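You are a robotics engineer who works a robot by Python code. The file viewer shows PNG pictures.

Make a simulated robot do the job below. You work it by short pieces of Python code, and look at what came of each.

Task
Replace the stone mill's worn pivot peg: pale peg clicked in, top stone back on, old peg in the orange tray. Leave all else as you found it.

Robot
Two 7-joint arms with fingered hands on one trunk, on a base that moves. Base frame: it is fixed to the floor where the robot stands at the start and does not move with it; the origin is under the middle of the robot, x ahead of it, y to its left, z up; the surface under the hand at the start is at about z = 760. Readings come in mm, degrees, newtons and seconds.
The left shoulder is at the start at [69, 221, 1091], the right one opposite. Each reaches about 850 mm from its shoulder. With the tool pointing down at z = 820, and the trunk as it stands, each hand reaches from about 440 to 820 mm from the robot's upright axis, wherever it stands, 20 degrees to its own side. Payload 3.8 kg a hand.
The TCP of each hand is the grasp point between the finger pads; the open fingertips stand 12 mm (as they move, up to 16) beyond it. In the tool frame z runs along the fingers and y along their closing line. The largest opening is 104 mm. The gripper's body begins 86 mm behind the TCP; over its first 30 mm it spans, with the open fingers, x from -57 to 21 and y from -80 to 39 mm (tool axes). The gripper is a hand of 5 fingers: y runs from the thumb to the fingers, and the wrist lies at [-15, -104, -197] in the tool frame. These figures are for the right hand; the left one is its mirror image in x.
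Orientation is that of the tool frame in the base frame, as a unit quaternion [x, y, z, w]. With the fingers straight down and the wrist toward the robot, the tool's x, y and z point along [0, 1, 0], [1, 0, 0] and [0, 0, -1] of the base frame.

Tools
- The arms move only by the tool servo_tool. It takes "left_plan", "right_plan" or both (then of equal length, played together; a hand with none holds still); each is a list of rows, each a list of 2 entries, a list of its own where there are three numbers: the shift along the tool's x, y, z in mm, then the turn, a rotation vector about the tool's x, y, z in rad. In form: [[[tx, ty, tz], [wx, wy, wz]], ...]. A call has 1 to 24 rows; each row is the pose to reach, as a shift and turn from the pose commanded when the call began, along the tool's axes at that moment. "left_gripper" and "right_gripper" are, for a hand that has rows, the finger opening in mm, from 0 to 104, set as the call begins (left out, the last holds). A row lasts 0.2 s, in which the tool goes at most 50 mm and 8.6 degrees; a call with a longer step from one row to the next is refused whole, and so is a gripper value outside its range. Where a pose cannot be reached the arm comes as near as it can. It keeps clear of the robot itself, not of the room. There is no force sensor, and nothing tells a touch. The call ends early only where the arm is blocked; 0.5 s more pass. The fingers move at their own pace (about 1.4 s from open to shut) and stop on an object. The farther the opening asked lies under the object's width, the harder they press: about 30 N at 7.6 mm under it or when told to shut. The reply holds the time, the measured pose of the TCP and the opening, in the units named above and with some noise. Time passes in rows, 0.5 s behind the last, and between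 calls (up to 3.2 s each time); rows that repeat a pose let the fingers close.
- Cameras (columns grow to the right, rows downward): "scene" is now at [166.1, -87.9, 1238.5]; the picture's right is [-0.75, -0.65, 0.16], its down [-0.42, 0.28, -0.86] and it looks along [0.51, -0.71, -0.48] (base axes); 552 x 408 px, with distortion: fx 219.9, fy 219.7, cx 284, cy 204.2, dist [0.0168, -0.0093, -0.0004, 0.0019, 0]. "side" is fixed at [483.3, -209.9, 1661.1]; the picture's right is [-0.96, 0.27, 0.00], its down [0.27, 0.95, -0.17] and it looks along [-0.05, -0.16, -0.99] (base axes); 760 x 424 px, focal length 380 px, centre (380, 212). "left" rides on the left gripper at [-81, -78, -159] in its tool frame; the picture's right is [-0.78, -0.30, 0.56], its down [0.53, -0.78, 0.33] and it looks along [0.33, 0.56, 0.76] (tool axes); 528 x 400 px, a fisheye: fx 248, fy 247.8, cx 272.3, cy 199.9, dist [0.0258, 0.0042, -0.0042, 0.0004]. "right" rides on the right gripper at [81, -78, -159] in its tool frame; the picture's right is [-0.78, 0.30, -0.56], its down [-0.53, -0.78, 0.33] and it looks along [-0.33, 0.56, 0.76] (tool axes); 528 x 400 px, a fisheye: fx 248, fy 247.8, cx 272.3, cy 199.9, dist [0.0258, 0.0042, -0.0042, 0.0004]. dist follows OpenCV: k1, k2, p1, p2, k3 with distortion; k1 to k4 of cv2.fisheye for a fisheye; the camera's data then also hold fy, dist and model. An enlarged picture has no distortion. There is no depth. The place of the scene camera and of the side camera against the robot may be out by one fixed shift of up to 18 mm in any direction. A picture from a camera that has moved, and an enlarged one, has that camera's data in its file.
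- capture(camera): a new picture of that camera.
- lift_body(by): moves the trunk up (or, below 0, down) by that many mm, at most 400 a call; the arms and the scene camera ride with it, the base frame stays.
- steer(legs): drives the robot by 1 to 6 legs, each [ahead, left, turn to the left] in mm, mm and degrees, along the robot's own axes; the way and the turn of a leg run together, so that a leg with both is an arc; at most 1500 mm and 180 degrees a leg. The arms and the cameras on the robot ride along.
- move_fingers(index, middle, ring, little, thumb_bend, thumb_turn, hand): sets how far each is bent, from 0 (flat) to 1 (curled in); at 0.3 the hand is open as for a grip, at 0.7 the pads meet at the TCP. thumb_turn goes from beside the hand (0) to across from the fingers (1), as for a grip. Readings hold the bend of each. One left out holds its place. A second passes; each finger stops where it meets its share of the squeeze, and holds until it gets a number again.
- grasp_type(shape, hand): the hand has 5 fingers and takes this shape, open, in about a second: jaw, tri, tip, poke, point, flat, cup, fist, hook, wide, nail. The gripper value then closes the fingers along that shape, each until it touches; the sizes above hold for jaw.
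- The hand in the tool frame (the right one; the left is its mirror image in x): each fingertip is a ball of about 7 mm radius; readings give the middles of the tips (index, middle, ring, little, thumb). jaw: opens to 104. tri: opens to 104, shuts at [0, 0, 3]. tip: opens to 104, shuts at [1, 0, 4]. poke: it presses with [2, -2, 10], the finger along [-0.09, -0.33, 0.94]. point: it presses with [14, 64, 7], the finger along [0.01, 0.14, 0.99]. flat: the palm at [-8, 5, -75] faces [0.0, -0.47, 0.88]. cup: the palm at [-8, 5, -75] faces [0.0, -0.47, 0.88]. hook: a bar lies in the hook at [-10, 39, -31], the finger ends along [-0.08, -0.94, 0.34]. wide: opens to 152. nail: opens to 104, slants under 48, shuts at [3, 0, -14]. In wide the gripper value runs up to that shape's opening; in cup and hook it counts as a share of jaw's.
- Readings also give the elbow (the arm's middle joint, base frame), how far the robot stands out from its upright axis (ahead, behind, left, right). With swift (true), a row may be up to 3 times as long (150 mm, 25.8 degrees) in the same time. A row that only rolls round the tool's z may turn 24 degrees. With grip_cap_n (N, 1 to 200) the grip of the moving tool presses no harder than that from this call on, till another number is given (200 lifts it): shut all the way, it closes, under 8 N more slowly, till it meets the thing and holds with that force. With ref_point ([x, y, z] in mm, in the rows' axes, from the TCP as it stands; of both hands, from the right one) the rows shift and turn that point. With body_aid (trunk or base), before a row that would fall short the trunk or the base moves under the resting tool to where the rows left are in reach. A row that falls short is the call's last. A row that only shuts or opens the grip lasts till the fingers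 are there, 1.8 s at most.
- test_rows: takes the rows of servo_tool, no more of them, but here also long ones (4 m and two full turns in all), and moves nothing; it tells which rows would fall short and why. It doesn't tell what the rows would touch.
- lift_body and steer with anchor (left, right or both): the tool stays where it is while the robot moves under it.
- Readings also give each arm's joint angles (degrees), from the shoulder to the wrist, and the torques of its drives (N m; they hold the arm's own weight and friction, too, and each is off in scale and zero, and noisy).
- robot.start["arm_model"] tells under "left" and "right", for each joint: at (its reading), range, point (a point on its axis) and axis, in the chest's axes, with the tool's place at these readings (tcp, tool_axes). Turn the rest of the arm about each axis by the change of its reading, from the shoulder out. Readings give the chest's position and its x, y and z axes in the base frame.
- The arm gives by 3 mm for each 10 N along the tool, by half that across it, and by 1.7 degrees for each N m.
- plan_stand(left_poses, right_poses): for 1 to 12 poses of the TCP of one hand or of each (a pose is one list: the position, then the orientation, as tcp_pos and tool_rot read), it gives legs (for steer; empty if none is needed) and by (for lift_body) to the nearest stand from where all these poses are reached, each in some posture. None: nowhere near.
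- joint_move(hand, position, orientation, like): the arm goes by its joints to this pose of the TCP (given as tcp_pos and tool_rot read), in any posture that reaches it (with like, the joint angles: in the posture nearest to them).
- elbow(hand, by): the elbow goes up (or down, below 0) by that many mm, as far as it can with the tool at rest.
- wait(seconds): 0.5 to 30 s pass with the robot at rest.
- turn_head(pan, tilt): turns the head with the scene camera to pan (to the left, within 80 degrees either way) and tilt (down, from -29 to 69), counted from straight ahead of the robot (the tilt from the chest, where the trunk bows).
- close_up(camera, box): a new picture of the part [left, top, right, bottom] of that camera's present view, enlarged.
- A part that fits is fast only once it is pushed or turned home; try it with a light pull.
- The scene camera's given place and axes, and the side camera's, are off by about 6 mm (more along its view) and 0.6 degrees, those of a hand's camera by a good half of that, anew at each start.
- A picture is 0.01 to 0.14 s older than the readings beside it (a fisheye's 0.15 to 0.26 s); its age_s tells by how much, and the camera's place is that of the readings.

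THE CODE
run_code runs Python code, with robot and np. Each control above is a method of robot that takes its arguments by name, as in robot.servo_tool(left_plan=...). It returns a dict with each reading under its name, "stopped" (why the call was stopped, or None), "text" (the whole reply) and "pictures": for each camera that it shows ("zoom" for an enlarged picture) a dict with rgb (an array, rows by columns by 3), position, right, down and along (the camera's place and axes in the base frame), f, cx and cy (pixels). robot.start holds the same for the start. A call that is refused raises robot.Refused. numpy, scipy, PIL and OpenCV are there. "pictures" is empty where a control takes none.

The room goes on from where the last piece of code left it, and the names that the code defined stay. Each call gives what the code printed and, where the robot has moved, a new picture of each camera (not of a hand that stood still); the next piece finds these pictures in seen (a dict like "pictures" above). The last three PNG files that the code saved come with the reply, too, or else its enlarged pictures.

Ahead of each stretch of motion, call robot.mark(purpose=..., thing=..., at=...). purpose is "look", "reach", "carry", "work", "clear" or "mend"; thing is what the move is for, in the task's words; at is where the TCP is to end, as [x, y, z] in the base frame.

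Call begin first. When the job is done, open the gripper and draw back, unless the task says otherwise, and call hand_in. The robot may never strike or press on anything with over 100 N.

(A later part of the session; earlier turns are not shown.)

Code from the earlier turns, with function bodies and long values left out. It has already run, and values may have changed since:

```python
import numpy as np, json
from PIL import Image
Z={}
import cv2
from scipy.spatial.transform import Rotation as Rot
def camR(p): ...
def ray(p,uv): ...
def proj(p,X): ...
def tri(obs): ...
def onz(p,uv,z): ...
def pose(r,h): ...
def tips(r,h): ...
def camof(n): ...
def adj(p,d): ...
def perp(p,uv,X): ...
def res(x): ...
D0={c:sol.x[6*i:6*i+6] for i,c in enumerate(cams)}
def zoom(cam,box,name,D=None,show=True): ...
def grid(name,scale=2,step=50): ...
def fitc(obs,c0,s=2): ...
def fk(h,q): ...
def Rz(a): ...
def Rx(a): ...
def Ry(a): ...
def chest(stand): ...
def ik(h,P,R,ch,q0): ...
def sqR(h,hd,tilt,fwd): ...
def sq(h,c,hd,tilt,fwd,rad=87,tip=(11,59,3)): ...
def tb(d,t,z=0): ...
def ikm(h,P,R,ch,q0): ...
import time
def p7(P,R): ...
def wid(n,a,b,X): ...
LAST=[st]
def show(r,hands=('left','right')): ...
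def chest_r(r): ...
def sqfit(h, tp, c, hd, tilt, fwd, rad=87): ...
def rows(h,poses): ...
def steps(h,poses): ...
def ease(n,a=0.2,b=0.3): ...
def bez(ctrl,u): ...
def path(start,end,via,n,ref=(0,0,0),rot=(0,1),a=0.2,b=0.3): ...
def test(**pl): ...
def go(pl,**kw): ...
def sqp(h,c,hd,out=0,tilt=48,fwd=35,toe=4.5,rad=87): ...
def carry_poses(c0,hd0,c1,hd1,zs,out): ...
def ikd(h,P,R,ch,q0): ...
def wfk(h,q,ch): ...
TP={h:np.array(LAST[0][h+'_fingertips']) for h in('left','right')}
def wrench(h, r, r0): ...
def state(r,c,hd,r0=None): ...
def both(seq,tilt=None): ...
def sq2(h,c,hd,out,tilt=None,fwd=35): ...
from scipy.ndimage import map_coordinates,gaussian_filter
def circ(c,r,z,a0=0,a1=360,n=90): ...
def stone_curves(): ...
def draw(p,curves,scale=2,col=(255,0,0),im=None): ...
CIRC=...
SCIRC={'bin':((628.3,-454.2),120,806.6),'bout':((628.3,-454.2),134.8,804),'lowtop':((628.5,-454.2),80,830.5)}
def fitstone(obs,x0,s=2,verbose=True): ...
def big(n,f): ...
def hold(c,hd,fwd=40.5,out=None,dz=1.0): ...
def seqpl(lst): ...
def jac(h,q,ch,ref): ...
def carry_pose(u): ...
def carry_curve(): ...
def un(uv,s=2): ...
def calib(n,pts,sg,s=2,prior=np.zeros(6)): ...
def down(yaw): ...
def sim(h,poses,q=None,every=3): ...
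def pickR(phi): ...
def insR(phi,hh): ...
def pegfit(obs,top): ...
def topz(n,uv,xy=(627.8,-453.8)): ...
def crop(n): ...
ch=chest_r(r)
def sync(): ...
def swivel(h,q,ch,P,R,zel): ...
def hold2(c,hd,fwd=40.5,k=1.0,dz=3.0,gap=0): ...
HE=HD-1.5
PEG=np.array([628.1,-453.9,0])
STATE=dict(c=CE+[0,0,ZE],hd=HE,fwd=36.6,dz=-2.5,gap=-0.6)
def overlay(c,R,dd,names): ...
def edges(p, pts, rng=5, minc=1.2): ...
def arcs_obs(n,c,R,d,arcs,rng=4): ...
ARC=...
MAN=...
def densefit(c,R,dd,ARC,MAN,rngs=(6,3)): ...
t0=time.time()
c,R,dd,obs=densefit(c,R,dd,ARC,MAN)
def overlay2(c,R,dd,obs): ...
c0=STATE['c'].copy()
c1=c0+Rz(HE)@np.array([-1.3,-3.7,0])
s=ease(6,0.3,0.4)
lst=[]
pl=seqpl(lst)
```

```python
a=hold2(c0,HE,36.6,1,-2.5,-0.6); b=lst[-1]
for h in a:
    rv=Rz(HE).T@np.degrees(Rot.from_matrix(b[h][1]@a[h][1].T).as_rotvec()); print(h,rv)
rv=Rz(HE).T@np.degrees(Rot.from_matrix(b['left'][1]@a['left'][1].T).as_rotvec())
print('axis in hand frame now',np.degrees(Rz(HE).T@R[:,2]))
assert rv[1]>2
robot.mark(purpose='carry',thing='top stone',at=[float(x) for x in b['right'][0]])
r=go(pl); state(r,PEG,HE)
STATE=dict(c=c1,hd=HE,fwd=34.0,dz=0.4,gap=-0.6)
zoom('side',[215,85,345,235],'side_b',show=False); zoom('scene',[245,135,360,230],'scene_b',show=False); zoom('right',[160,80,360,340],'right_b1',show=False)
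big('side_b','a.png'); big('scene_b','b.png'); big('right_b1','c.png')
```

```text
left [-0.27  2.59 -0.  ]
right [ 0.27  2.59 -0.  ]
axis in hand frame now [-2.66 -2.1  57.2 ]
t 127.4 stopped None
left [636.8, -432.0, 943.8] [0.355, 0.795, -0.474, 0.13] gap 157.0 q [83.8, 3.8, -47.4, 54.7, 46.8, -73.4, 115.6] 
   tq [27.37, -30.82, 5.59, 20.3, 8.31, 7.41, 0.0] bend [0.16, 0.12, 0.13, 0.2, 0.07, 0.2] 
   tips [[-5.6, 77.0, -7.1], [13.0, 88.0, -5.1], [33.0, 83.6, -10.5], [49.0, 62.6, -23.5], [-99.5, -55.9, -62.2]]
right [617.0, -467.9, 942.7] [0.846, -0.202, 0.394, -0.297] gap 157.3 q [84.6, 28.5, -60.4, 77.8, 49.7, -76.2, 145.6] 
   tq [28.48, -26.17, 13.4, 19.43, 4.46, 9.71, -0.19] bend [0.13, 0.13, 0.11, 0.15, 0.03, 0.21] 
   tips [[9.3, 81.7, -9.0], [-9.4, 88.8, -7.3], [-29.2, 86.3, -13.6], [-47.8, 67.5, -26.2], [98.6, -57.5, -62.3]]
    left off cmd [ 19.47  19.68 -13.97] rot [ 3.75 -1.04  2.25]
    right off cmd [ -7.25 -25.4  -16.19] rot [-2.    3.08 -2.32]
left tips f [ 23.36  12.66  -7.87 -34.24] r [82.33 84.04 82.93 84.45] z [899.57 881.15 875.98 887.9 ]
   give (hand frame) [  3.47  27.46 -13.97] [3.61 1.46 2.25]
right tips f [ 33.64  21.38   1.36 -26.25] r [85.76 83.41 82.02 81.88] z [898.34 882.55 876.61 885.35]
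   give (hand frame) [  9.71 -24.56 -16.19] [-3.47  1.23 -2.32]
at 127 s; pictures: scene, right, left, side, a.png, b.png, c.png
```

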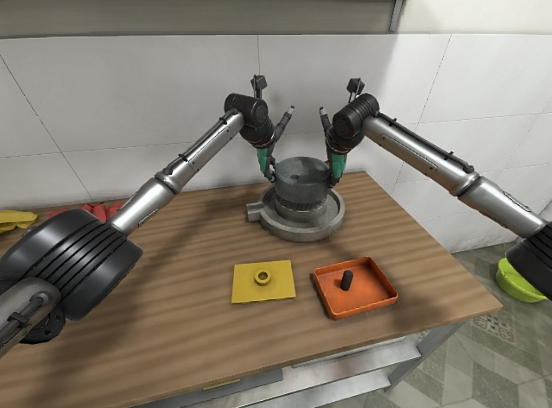

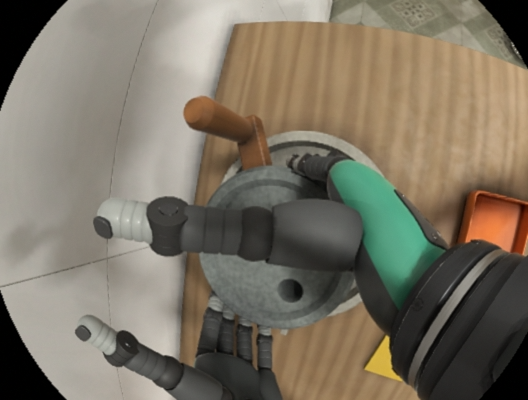

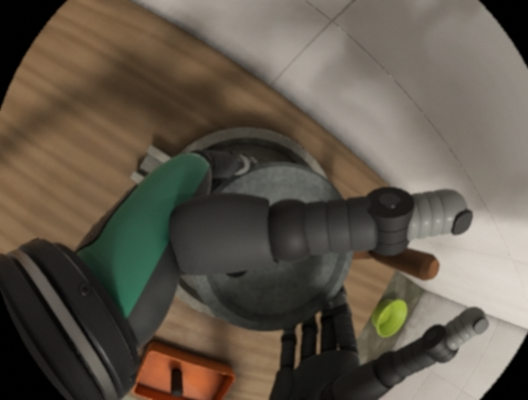

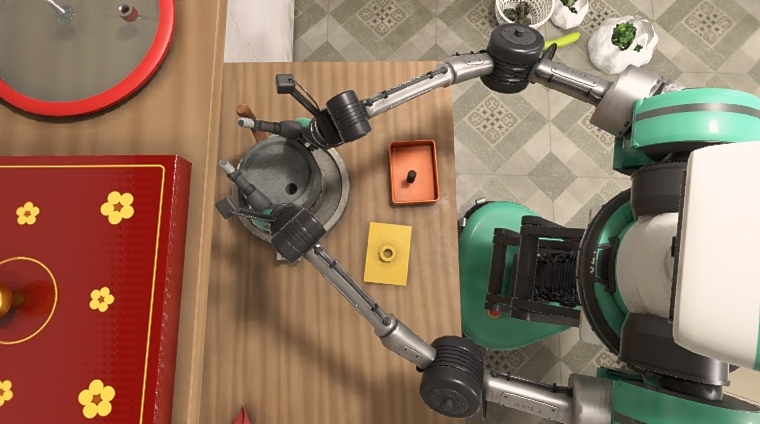

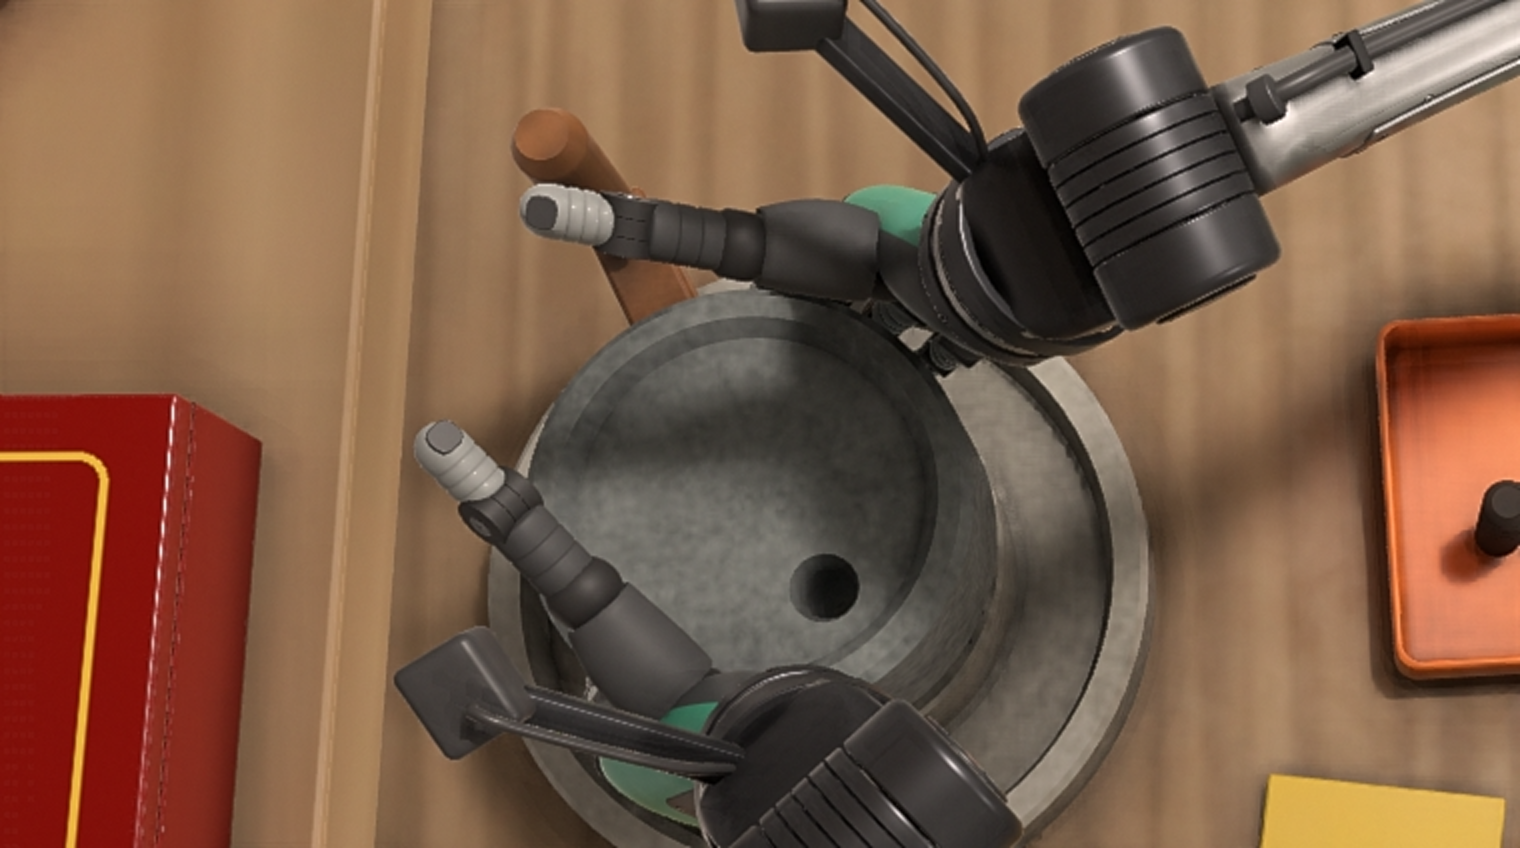

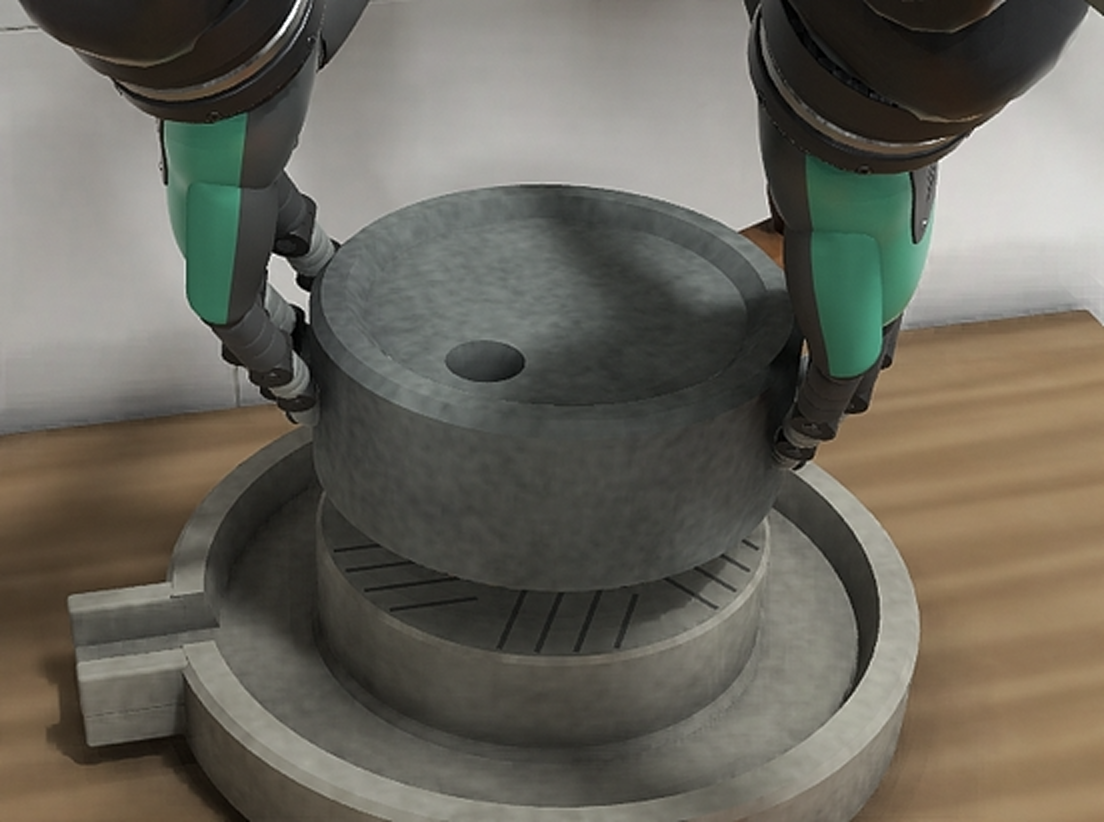

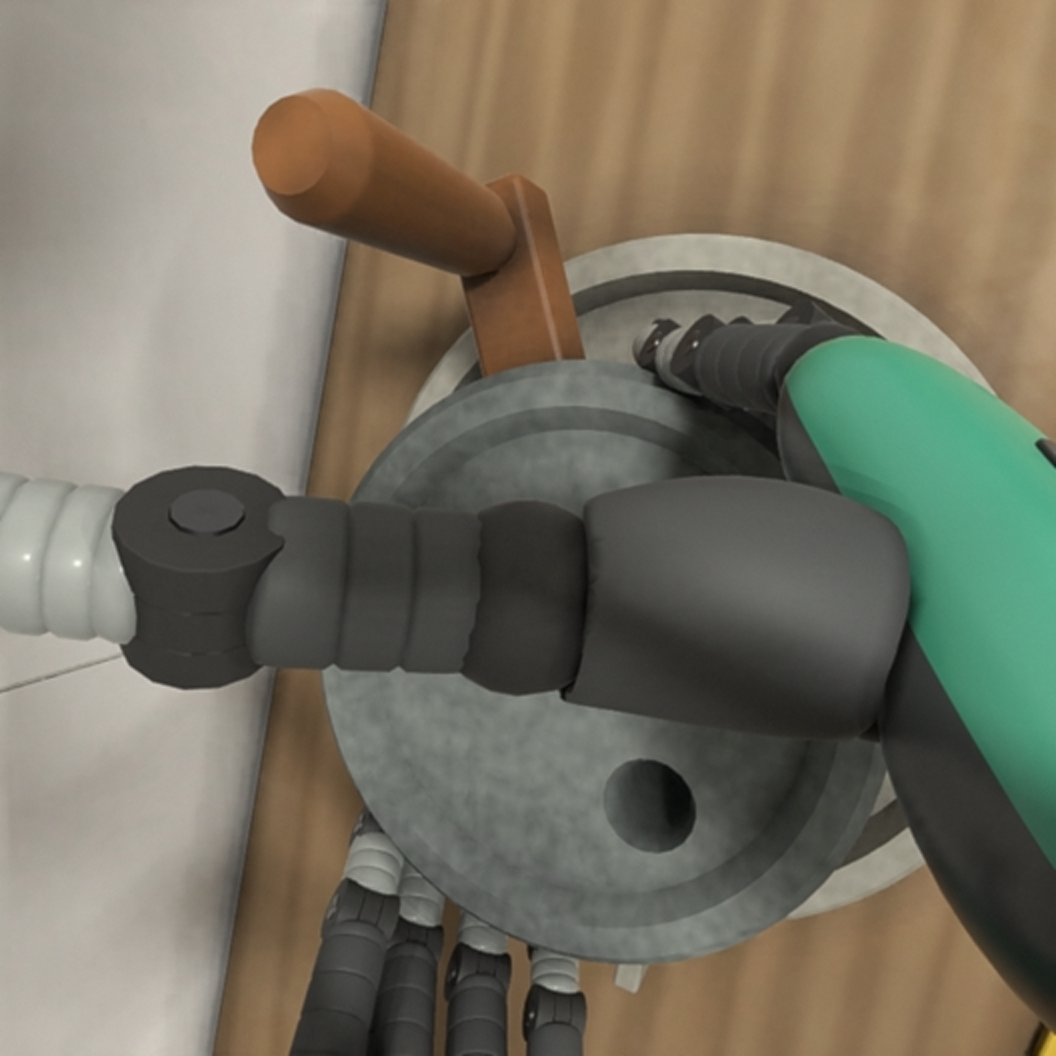

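```python
MAN['side_b']['htop']=(541,140); MAN['right_b1']['htop']=(293,143)
cg=np.array([628.3,-454.0,863.0]); Rg=Rz(2.2)
c,R,dd,obs=densefit(cg,Rg,dd,ARC,MAN,rngs=(7,3))
print('offset hand frame',Rz(HE).T@(c-PEG),'lean',np.degrees(Rz(HE).T@R[:,2]))
overlay2(c,R,dd,obs)
```

```text
bottom centre [ 627.18 -453.3   861.24] axis lean deg (x,y) [-0.53  0.41] yaw 2.2 rms 2.01 max 12.1
bottom centre [ 626.99 -453.35  862.27] axis lean deg (x,y) [-0.49  0.27] yaw 2.1 rms 0.98 max 5.1
offset hand frame [ -1.22  -0.24 862.27] lean [-0.55 -0.09 57.29]
at 127 s; pictures: a.png, b.png, c.png
```

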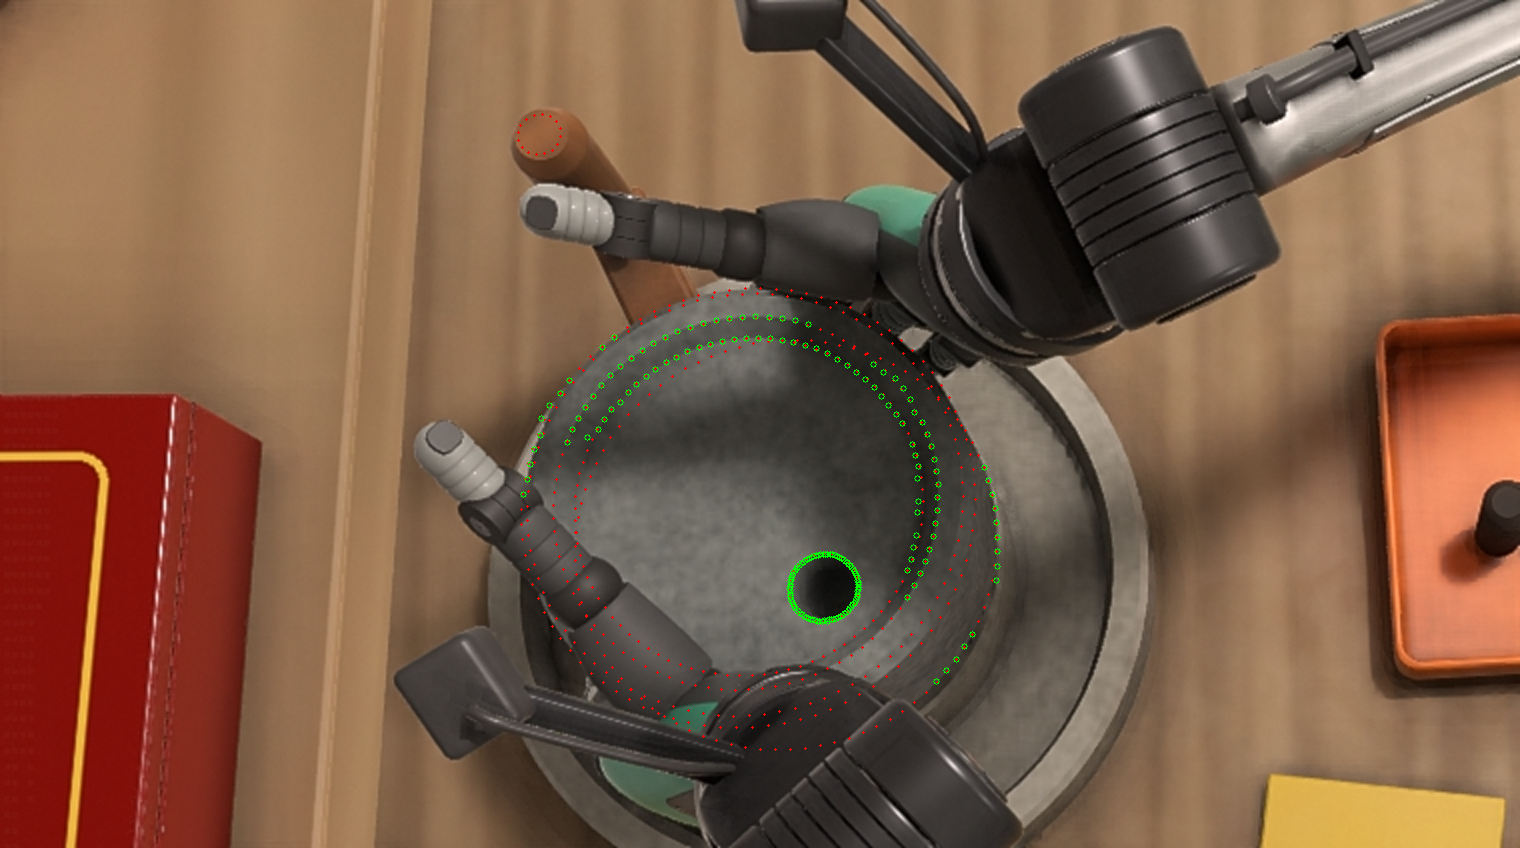

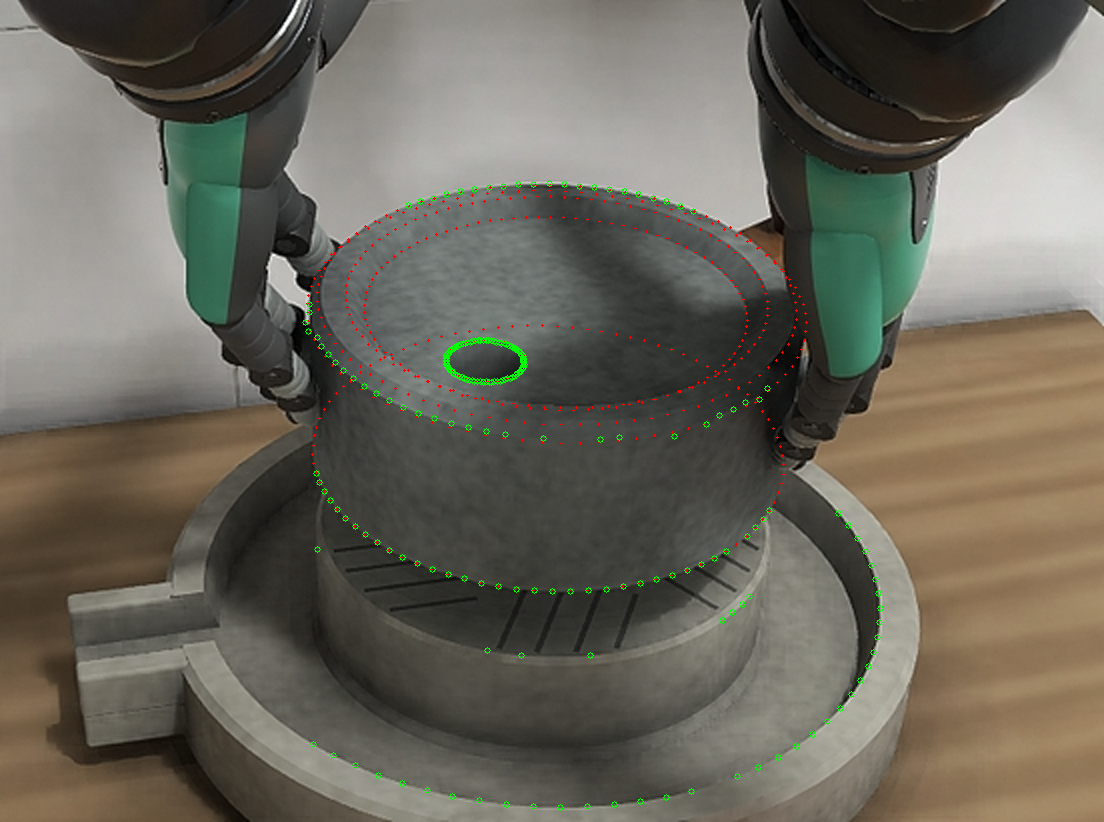

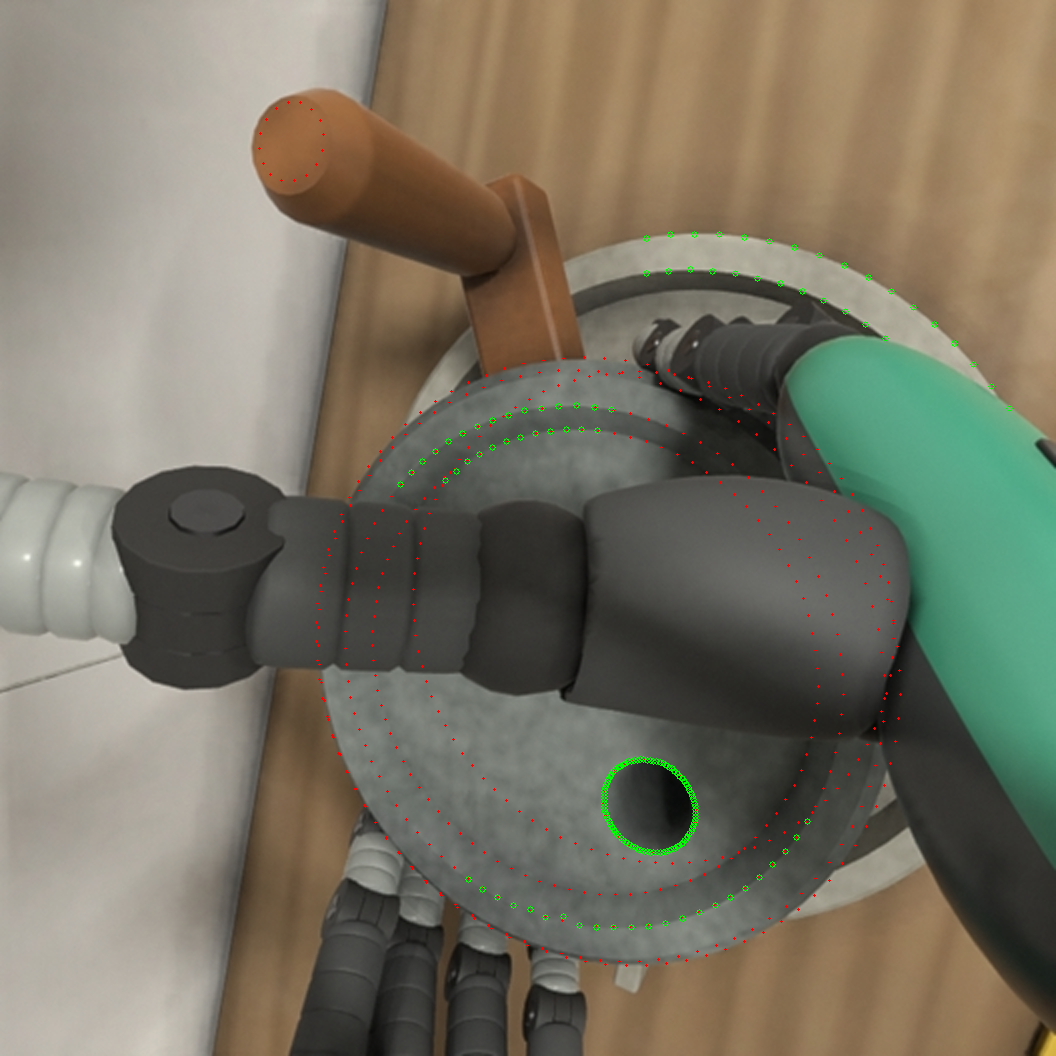

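```python
c0=STATE['c'].copy()
c1=c0+Rz(HE)@np.array([1.3,0.2,0]); c1[2]=868.5
s=ease(10,0.35,0.35)
lst=[]
for i,t in enumerate(s):
    tt=min(1,(i+1)/2)
    cc=c0+(c1-c0)*np.array([tt,tt,t])
    lst.append(hold2(cc,HE,34.0-0.5*tt,1,0.4,-0.6))
pl=seqpl(lst); t=test(**pl)
assert 'every row is in reach' in t['text']
robot.mark(purpose='carry',thing='top stone',at=[float(x) for x in lst[-1]['right'][0]])
r=go(pl); state(r,PEG,HE)
STATE=dict(c=c1,hd=HE,fwd=33.5,dz=0.4,gap=-0.6)
zoom('side',[215,85,345,235],'side_b',show=False); zoom('scene',[245,135,360,230],'scene_b',show=False); zoom('right',[160,80,360,340],'right_b1',show=False)
big('side_b','a.png'); big('scene_b','b.png'); big('right_b1','c.png')
```

```text
left max step (np.float64(5.1), np.float64(0.3))
right max step (np.float64(5.1), np.float64(0.3))
every row is in reach
left fingertips at the last pose, as now bent (base frame): [[677.0, -431.0, 878.0], [671.0, -421.0, 859.0], [654.0, -410.0, 854.0], [632.0, -397.0, 865.0], [662.0, -455.0, 1047.0]]
right fingertips at the last pose, as now bent (base frame): [[620.0, -510.0, 877.0], [611.0, -505.0, 861.0], [594.0, -494.0, 854.0], [572.0, -475.0, 864.0], [639.0, -485.0, 1047.0]]
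t 129.8 stopped None
left [638.6, -433.8, 914.0] [0.356, 0.796, -0.473, 0.126] gap 156.5 q [81.6, 3.3, -47.7, 52.8, 46.0, -70.7, 114.1] 
   tq [23.67, -31.45, 3.99, 18.74, 8.27, 6.4, 0.01] bend [0.16, 0.13, 0.13, 0.21, 0.06, 0.2] 
   tips [[-6.4, 77.0, -5.7], [13.0, 88.0, -5.1], [32.8, 82.7, -9.9], [47.8, 62.0, -23.6], [-99.5, -55.9, -62.2]]
right [617.1, -467.8, 913.4] [0.847, -0.201, 0.392, -0.298] gap 156.8 q [81.6, 28.2, -60.8, 77.0, 48.1, -73.3, 145.3] 
   tq [25.63, -27.02, 11.22, 18.64, 4.82, 8.85, -0.15] bend [0.13, 0.13, 0.11, 0.15, 0.03, 0.21] 
   tips [[10.4, 80.9, -9.2], [-8.6, 87.8, -7.6], [-27.3, 85.3, -13.1], [-48.1, 68.2, -25.9], [98.6, -57.5, -62.3]]
    left off cmd [ 19.7   18.77 -10.89] rot [ 3.83 -1.2   1.97]
    right off cmd [ -8.67 -24.33 -12.62] rot [-2.3   2.91 -2.07]
left tips f [ 27.05  14.99  -5.5  -31.14] r [82.14 84.1  81.49 82.92] z [869.33 851.3  846.67 859.48]
   give (hand frame) [  4.2   26.89 -10.89] [3.77 1.38 1.97]
right tips f [ 34.31  21.64   2.85 -26.04] r [85.55 82.97 81.11 82.04] z [870.23 854.49 848.81 855.41]
   give (hand frame) [  7.93 -24.58 -12.62] [-3.59  0.91 -2.07]
at 130 s; pictures: scene, right, left, side, a.png, b.png, c.png
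```

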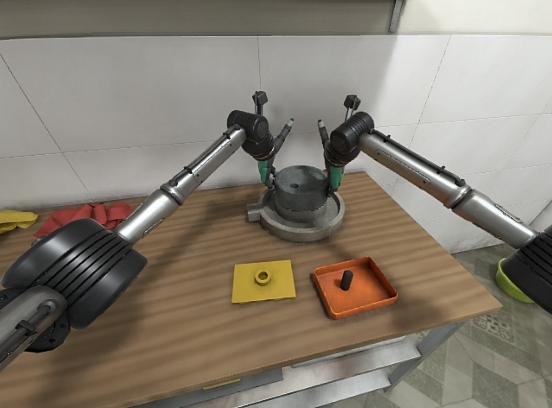

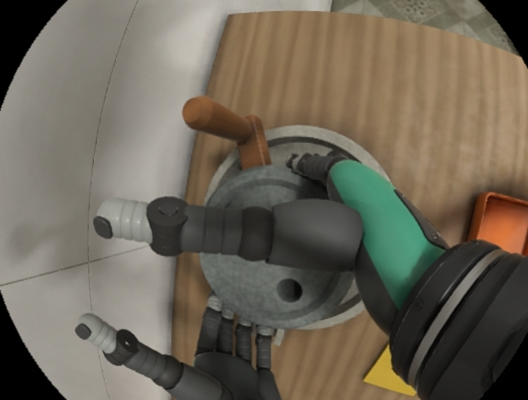

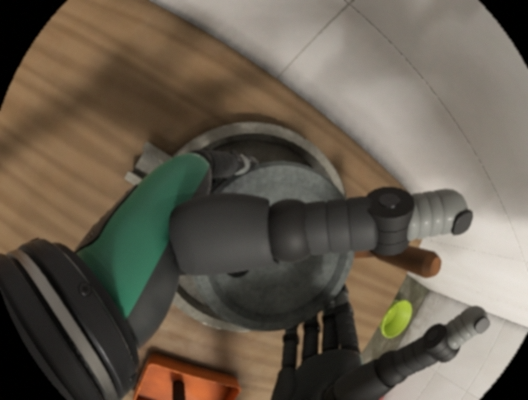

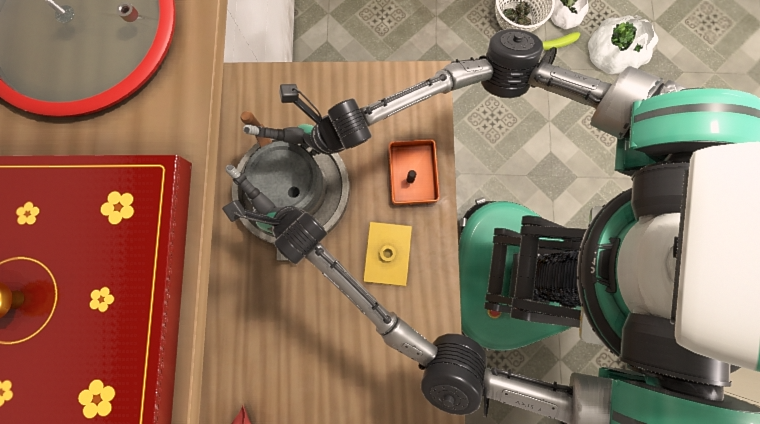

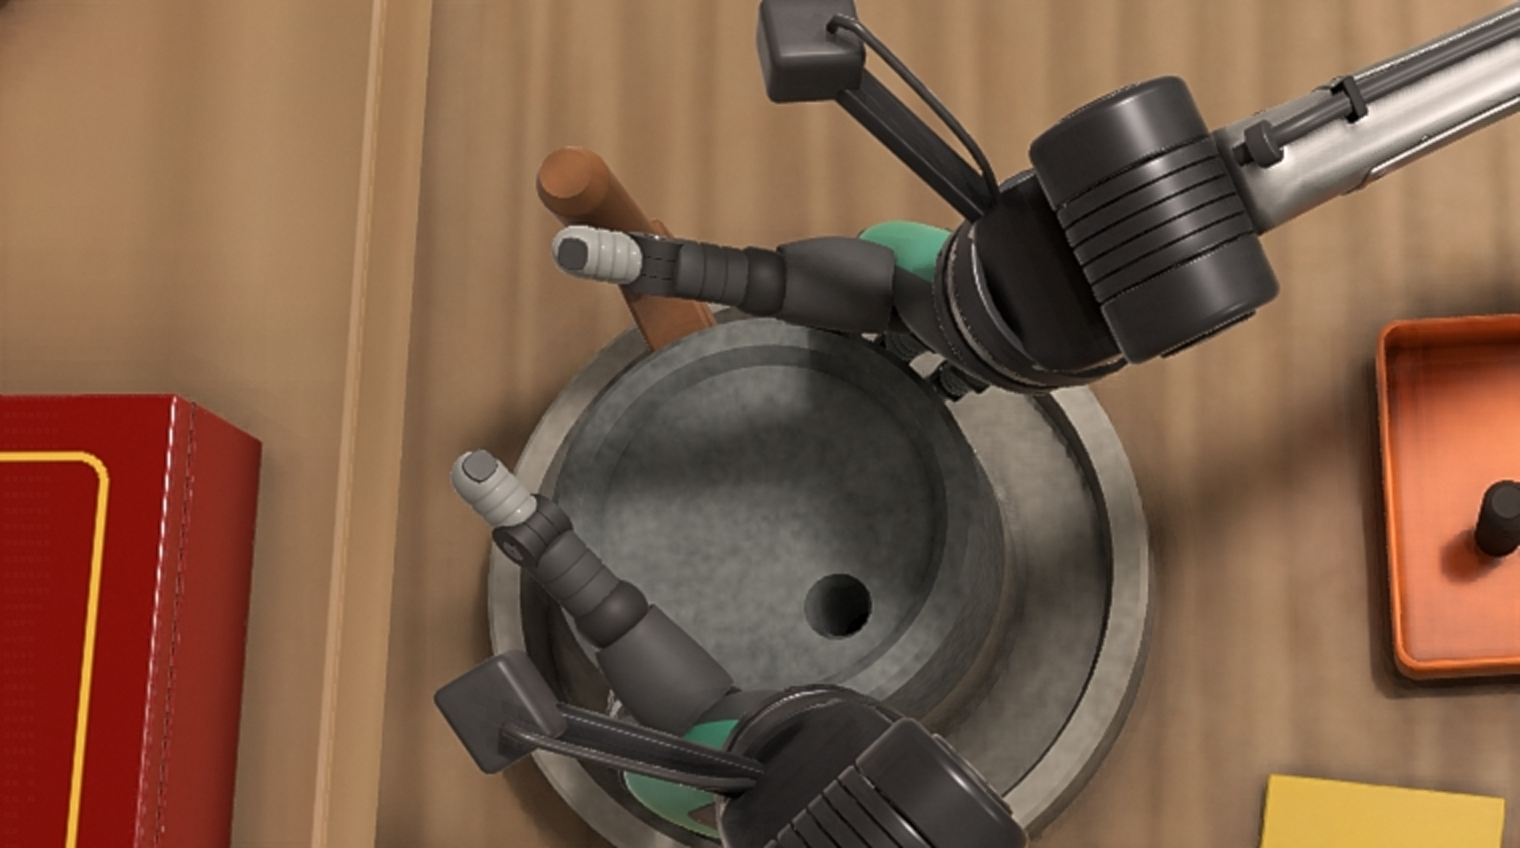

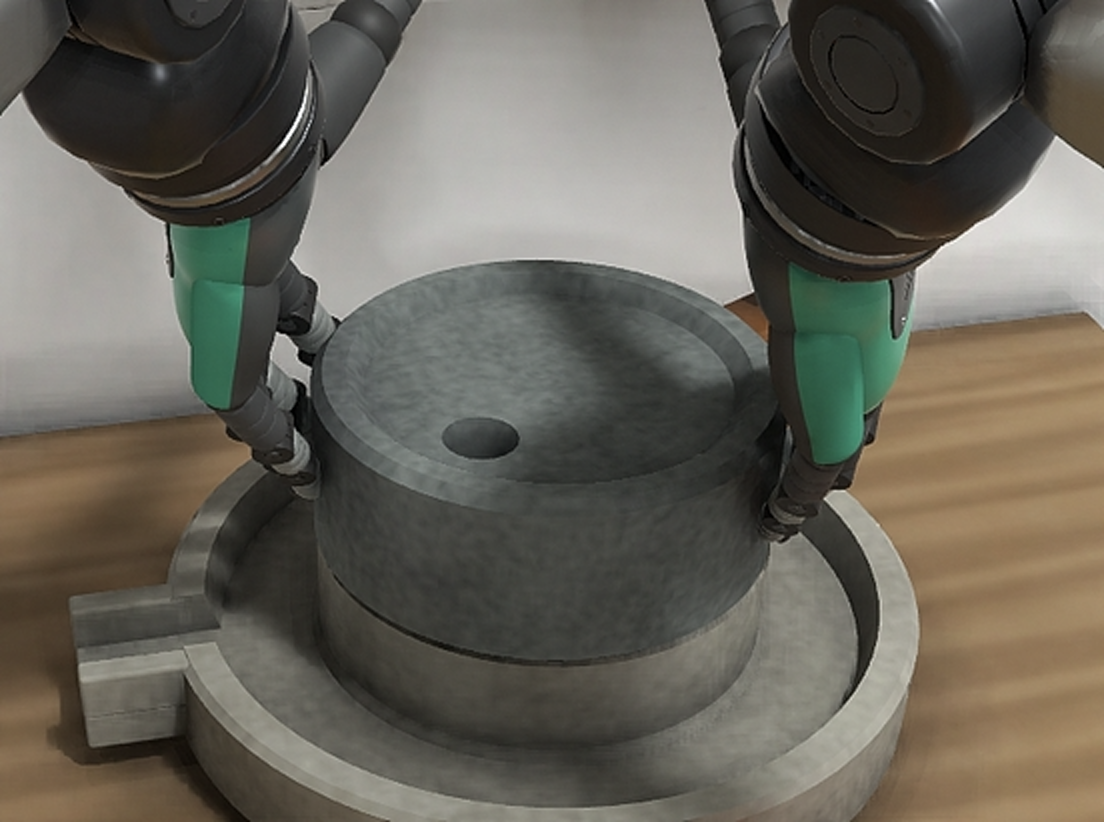

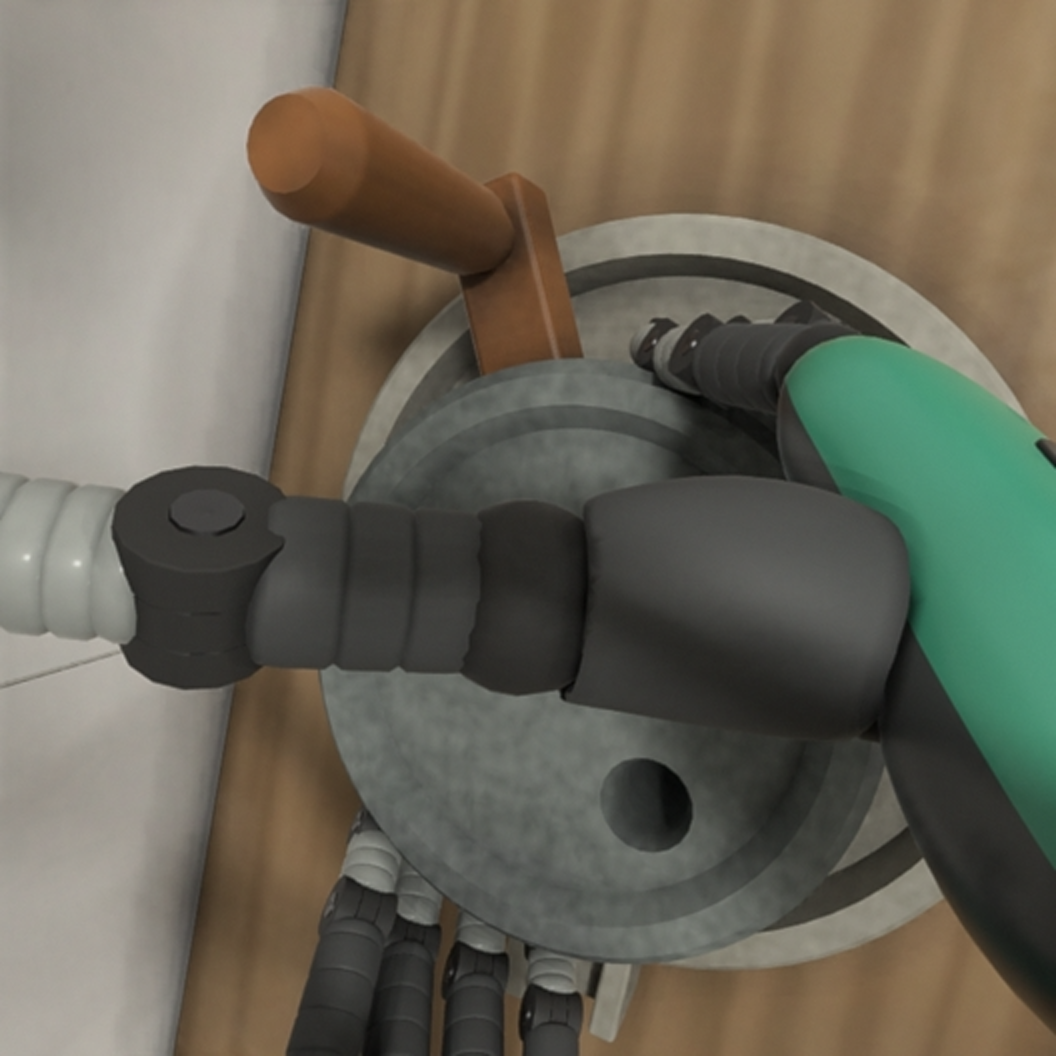

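```python
c0=STATE['c'].copy()
c1=c0+Rz(HE)@np.array([2.5,0,0]); c1[2]=858.5
zs=[0.3,0.65,0.9,1,1,1,1,1,1,1]
ks=[1,0.97,0.9,0.78,0.62,0.44,0.25,0.06,0,0]
gs=[-0.6,-0.6,-0.5,-0.4,-0.3,0,0,0,6,14]
lst=[hold2(c0+(c1-c0)*z,HE,33.5+1.0*z,k,0.4*(1-z),g) for z,k,g in zip(zs,ks,gs)]
pl=seqpl(lst)
from scipy.interpolate import CubicSpline
H=Rz(HE)
ends={}
for h,sg in(('left',1),('right',-1)):
    P0,R0=pl[h][-1]
    back=140 if h=='left' else 120
    ctrl=np.array([[0,0,0],[0,sg*26,5],[-5,sg*24,130],[-back,sg*55,150]],float)
    T=np.linspace(0,1,400)[:,None]; B=(1-T)**3*ctrl[0]+3*(1-T)**2*T*ctrl[1]+3*(1-T)*T**2*ctrl[2]+T**3*ctrl[3]
    L=np.r_[0,np.cumsum(np.linalg.norm(np.diff(B,axis=0),axis=1))]
    n=12; t=(np.arange(2000)+.5)/2000; v=np.minimum(1,np.minimum(0.3+t/0.35,(1-t)/0.3)); s=np.cumsum(v); s/=s[-1]; ss=np.interp((np.arange(n)+1)/n,t+.00025,s)
    for u in ss:
        b=np.array([np.interp(u*L[-1],L,B[:,i]) for i in range(3)]); pl[h].append((P0+H@b,R0))
t=test(**pl)
for h in pl:
    print(h)
    for P,R_ in pl[h]:
        w=(TP[h][:4]@R_.T+P-PEG); print('  r',np.hypot(w[:,0],w[:,1]).round(0),'z',w[:,2].round(0),'handle dist',np.hypot(w[:,0]-25,w[:,1]+116).min().round(0))
```

```text
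left max step (np.float64(25.4), np.float64(0.9))
right max step (np.float64(23.8), np.float64(0.9))
every row is in reach
left fingertips at the last pose, as now bent (base frame): [[634.0, -261.0, 1018.0], [629.0, -250.0, 1000.0], [611.0, -239.0, 995.0], [588.0, -228.0, 1006.0], [612.0, -292.0, 1186.0]]
right fingertips at the last pose, as now bent (base frame): [[458.0, -530.0, 1019.0], [447.0, -524.0, 1002.0], [431.0, -514.0, 996.0], [411.0, -493.0, 1003.0], [483.0, -495.0, 1185.0]]
left
  r [51. 45. 43. 51.] z [878. 861. 857. 865.] handle dist 136.0
  r [52. 47. 44. 52.] z [874. 857. 854. 862.] handle dist 136.0
  r [55. 50. 47. 54.] z [872. 855. 851. 859.] handle dist 139.0
  r [59. 55. 52. 58.] z [871. 854. 851. 858.] handle dist 143.0
  r [65. 61. 59. 63.] z [871. 854. 851. 858.] handle dist 149.0
  r [72. 68. 66. 70.] z [871. 854. 851. 858.] handle dist 156.0
  r [79. 76. 74. 77.] z [871. 854. 851. 858.] handle dist 163.0
  r [86. 84. 81. 84.] z [871. 854. 851. 858.] handle dist 170.0
  r [94. 92. 90. 92.] z [871. 854. 851. 858.] handle dist 178.0
  r [102. 100.  98.  99.] z [871. 854. 851. 858.] handle dist 185.0
  r [110. 108. 106. 107.] z [877. 860. 857. 865.] handle dist 193.0
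  r [115. 114. 113. 114.] z [892. 876. 872. 880.] handle dist 200.0
  r [120. 119. 119. 121.] z [914. 897. 893. 901.] handle dist 207.0
  r [123. 123. 124. 129.] z [937. 920. 917. 924.] handle dist 215.0
  r [127. 128. 131. 137.] z [958. 941. 938. 946.] handle dist 224.0
  r [132. 135. 140. 149.] z [977. 961. 957. 965.] handle dist 235.0
  r [141. 145. 152. 163.] z [993. 976. 973. 981.] handle dist 248.0
  r [153. 158. 167. 180.] z [1006.  989.  985.  993.] handle dist 264.0
  r [167. 174. 184. 198.] z [1014.  997.  994. 1002.] handle dist 281.0
  r [179. 186. 198. 212.] z [1019. 1002.  998. 1006.] handle dist 295.0
  r [186. 194. 206. 221.] z [1020. 1003. 1000. 1008.] handle dist 303.0
  r [189. 197. 209. 224.] z [1021. 1004. 1001. 1008.] handle dist 306.0
right
  r [49. 43. 40. 49.] z [878. 861. 857. 866.] handle dist 73.0
  r [50. 45. 42. 50.] z [875. 858. 853. 863.] handle dist 72.0
  r [53. 48. 45. 52.] z [872. 855. 851. 860.] handle dist 70.0
  r [58. 53. 50. 56.] z [871. 854. 850. 859.] handle dist 67.0
  r [64. 60. 57. 63.] z [871. 854. 850. 859.] handle dist 65.0
  r [72. 69. 66. 70.] z [871. 854. 850. 859.] handle dist 63.0
  r [80. 77. 74. 78.] z [871. 854. 850. 859.] handle dist 62.0
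  r [88. 85. 83. 85.] z [871. 854. 850. 859.] handle dist 62.0
  r [96. 94. 91. 94.] z [871. 854. 850. 859.] handle dist 64.0
  r [104. 102.  99. 101.] z [871. 854. 850. 859.] handle dist 66.0
  r [111. 109. 107. 109.] z [877. 860. 856. 865.] handle dist 70.0
  r [117. 116. 114. 116.] z [891. 874. 870. 879.] handle dist 74.0
  r [122. 121. 119. 122.] z [911. 894. 890. 899.] handle dist 81.0
  r [125. 125. 125. 129.] z [934. 916. 912. 921.] handle dist 89.0
  r [128. 129. 131. 136.] z [955. 937. 933. 942.] handle dist 100.0
  r [133. 135. 138. 145.] z [974. 957. 952. 962.] handle dist 114.0
  r [139. 143. 148. 157.] z [991. 974. 969. 978.] handle dist 130.0
  r [149. 153. 160. 171.] z [1004.  987.  983.  992.] handle dist 149.0
  r [161. 166. 175. 188.] z [1014.  997.  992. 1001.] handle dist 170.0
  r [171. 177. 187. 201.] z [1019. 1001.  997. 1006.] handle dist 185.0
  r [178. 184. 195. 209.] z [1021. 1004.  999. 1008.] handle dist 195.0
  r [180. 187. 197. 212.] z [1021. 1004. 1000. 1009.] handle dist 198.0
at 130 s; pictures: scene, side
```

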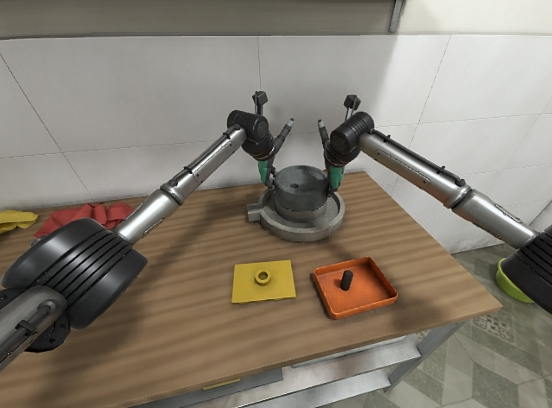

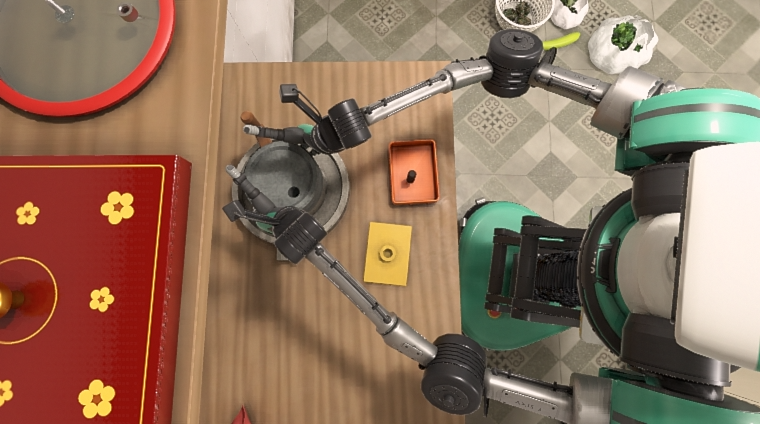

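```python
r_=LAST[0]; print(ch)
for h in pl:
    print(h); sim(h,pl[h],every=4)
    cam=np.array([-81 if h=='left' else 81,-78,-159.])
    print(np.array([P+R_@cam for P,R_ in pl[h]])[[0,9,12,15,18,21]].round(0))
```

```text
(array([  20.1,  -80.4, 1098.9]), array([[ 0.89,  0.43,  0.19],
       [-0.42,  0.9 , -0.09],
       [-0.21, -0.  ,  0.98]]))
left
0 [ 619. -453.  922.] [ 81.   2. -47.  52.  48. -68. 113.] 0.0 elbow [ 397.  -29. 1004.]
4 [ 629. -443.  914.] [ 80.   3. -47.  53.  46. -67. 113.] 0.0 elbow [ 399.  -22. 1000.]
8 [ 648. -421.  912.] [ 80.   5. -47.  54.  46. -69. 113.] 0.0 elbow [ 404.  -12. 1001.]
12 [ 659. -394.  955.] [ 82.   9. -45.  58.  48. -74. 112.] 0.0 elbow [ 416.    6. 1014.]
16 [ 624. -344. 1034.] [ 83.  17. -41.  77.  52. -88. 119.] 0.0 elbow [ 429.   47. 1021.]
20 [ 578. -289. 1061.] [ 79.  26. -37.  96.  56. -96. 125.] 0.0 elbow [ 431.   93. 1009.]
21 [ 575. -286. 1062.] [ 79.  26. -37.  96.  56. -97. 126.] 0.0 elbow [ 431.   95. 1008.]
[[ 651. -367. 1094.]
 [ 673. -337. 1089.]
 [ 679. -316. 1132.]
 [ 657. -282. 1196.]
 [ 615. -232. 1232.]
 [ 596. -208. 1239.]]
right
0 [ 626. -444.  923.] [ 81.  27. -60.  77.  49. -70. 145.] 0.0 elbow [ 150. -506. 1008.]
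4 [ 618. -457.  914.] [ 80.  29. -61.  78.  47. -70. 146.] 0.0 elbow [ 142. -511. 1005.]
8 [ 600. -483.  912.] [ 80.  32. -60.  81.  48. -72. 146.] 0.0 elbow [ 128. -523. 1007.]
12 [ 578. -501.  952.] [ 82.  37. -58.  85.  51. -76. 144.] 0.0 elbow [ 112. -539. 1021.]
16 [ 530. -487. 1032.] [ 87.  42. -54.  96.  57. -88. 147.] 0.0 elbow [  93. -555. 1047.]
20 [ 470. -461. 1062.] [ 87.  49. -50. 111.  62. -94. 153.] 0.0 elbow [  62. -570. 1055.]
21 [ 467. -460. 1062.] [ 87.  49. -49. 111.  62. -95. 154.] 0.0 elbow [  60. -571. 1055.]
[[ 552. -496. 1095.]
 [ 525. -529. 1089.]
 [ 508. -541. 1130.]
 [ 476. -533. 1192.]
 [ 423. -511. 1232.]
 [ 397. -500. 1239.]]
at 130 s; pictures: none, as the robot has not moved
```

```python
pl=seqpl(lst)
for h,sg in(('left',1),('right',-1)):
    P0,R0=pl[h][-1]
    back=150 if h=='left' else 130
    ctrl=np.array([[0,0,0],[0,sg*26,5],[-5,sg*24,115],[-back,sg*55,125]],float)
    T=np.linspace(0,1,400)[:,None]; B=(1-T)**3*ctrl[0]+3*(1-T)**2*T*ctrl[1]+3*(1-T)*T**2*ctrl[2]+T**3*ctrl[3]
    L=np.r_[0,np.cumsum(np.linalg.norm(np.diff(B,axis=0),axis=1))]
    for u in ss:
        b=np.array([np.interp(u*L[-1],L,B[:,i]) for i in range(3)])
        ang=-12*np.clip((u-0.3)/0.7,0,1)
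        pl[h].append((P0+H@b,Rot.from_rotvec(np.radians(ang)*H[:,1]).as_matrix()@R0))
t=test(**pl)
for h in pl:
    sim(h,pl[h],every=7)
    cam=np.array([-81 if h=='left' else 81,-78,-159.]); print('cam',np.array([P+R_@cam for P,R_ in pl[h]])[[15,18,21]].round(0))
    print('handle',[np.hypot(*(TP[h][:4]@R_.T+P-PEG-[25,-116,0])[:,:2].T).min().round(0) for P,R_ in pl[h][9:]])
assert 'every row is in reach' in t['text']
robot.mark(purpose='clear',thing='top stone',at=[float(x) for x in pl['right'][-1][0]])
r=go(pl)
zoom('side',[215,95,375,275],'side_end',show=False); zoom('scene',[245,135,360,250],'scene_end',show=False)
big('side_end','a.png'); big('side_mill','b.png'); big('scene_end','c.png')
```

```text
left max step (np.float64(24.5), np.float64(1.9))
right max step (np.float64(22.8), np.float64(1.9))
every row is in reach
left fingertips at the last pose, as now bent (base frame): [[633.0, -260.0, 1001.0], [631.0, -251.0, 981.0], [614.0, -242.0, 971.0], [590.0, -229.0, 977.0], [583.0, -270.0, 1165.0]]
right fingertips at the last pose, as now bent (base frame): [[456.0, -529.0, 1002.0], [449.0, -525.0, 983.0], [434.0, -516.0, 973.0], [413.0, -494.0, 974.0], [454.0, -473.0, 1164.0]]
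0 [ 619. -453.  922.] [ 81.   2. -47.  52.  48. -68. 113.] 0.0 elbow [ 397.  -29. 1004.]
7 [ 643. -428.  912.] [ 80.   4. -48.  54.  45. -68. 114.] 0.0 elbow [ 403.  -15. 1002.]
14 [ 643. -369.  992.] [ 81.  15. -44.  71.  48. -79. 116.] 0.0 elbow [ 423.   36. 1007.]
21 [ 567. -280. 1037.] [ 68.  33. -36. 110.  49. -84. 127.] 0.0 elbow [414. 139. 969.]
cam [[ 641. -268. 1182.]
 [ 584. -207. 1203.]
 [ 559. -180. 1204.]]
handle [np.float64(185.0), np.float64(193.0), np.float64(200.0), np.float64(208.0), np.float64(217.0), np.float64(226.0), np.float64(238.0), np.float64(252.0), np.float64(268.0), np.float64(284.0), np.float64(297.0), np.float64(305.0), np.float64(307.0)]
0 [ 626. -444.  923.] [ 81.  27. -60.  77.  49. -70. 145.] 0.0 elbow [ 150. -506. 1008.]
7 [ 605. -476.  912.] [ 80.  31. -61.  80.  47. -72. 146.] 0.0 elbow [ 133. -519. 1007.]
14 [ 555. -495.  989.] [ 83.  41. -56.  93.  52. -80. 146.] 0.0 elbow [  96. -550. 1030.]
21 [ 459. -454. 1037.] [ 79.  56. -52. 123.  49. -85. 159.] 0.0 elbow [  24. -578. 1037.]
cam [[ 460. -522. 1179.]
 [ 391. -487. 1203.]
 [ 360. -472. 1204.]]
handle [np.float64(66.0), np.float64(70.0), np.float64(75.0), np.float64(82.0), np.float64(92.0), np.float64(103.0), np.float64(118.0), np.float64(135.0), np.float64(154.0), np.float64(174.0), np.float64(188.0), np.float64(197.0), np.float64(200.0)]
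t 134.6 stopped None
left [566.9, -279.3, 1034.5] [0.387, 0.744, -0.493, 0.232] gap 150.8 q [68.2, 34.3, -36.9, 110.4, 49.3, -83.0, 127.9] 
   tq [14.37, 0.32, 4.8, 1.92, -0.38, 0.91, -0.14] bend [0.26, 0.26, 0.28, 0.32, 0.06, 0.2] 
   tips [[-3.9, 65.7, -0.2], [12.1, 65.4, 5.1], [32.3, 61.3, 0.2], [44.3, 55.0, -17.9], [-99.5, -55.9, -62.2]]
right [459.4, -454.8, 1035.7] [0.826, -0.149, 0.482, -0.252] gap 148.7 q [80.0, 55.8, -52.5, 123.3, 49.3, -84.9, 159.4] 
   tq [11.74, 2.89, 7.44, -0.09, -0.98, 0.43, -0.05] bend [0.24, 0.26, 0.28, 0.25, 0.03, 0.21] 
   tips [[10.6, 67.0, -1.0], [-4.7, 65.6, 3.5], [-25.9, 62.8, -1.0], [-45.3, 58.8, -21.5], [98.6, -57.5, -62.3]]
    left off cmd [-0.5   0.71 -2.41] rot [-0.05 -0.19  0.03]
    right off cmd [ 0.52 -0.69 -1.55] rot [ 0.24  0.17 -0.14]
at 135 s; pictures: scene, right, left, side, a.png, b.png, c.png
```

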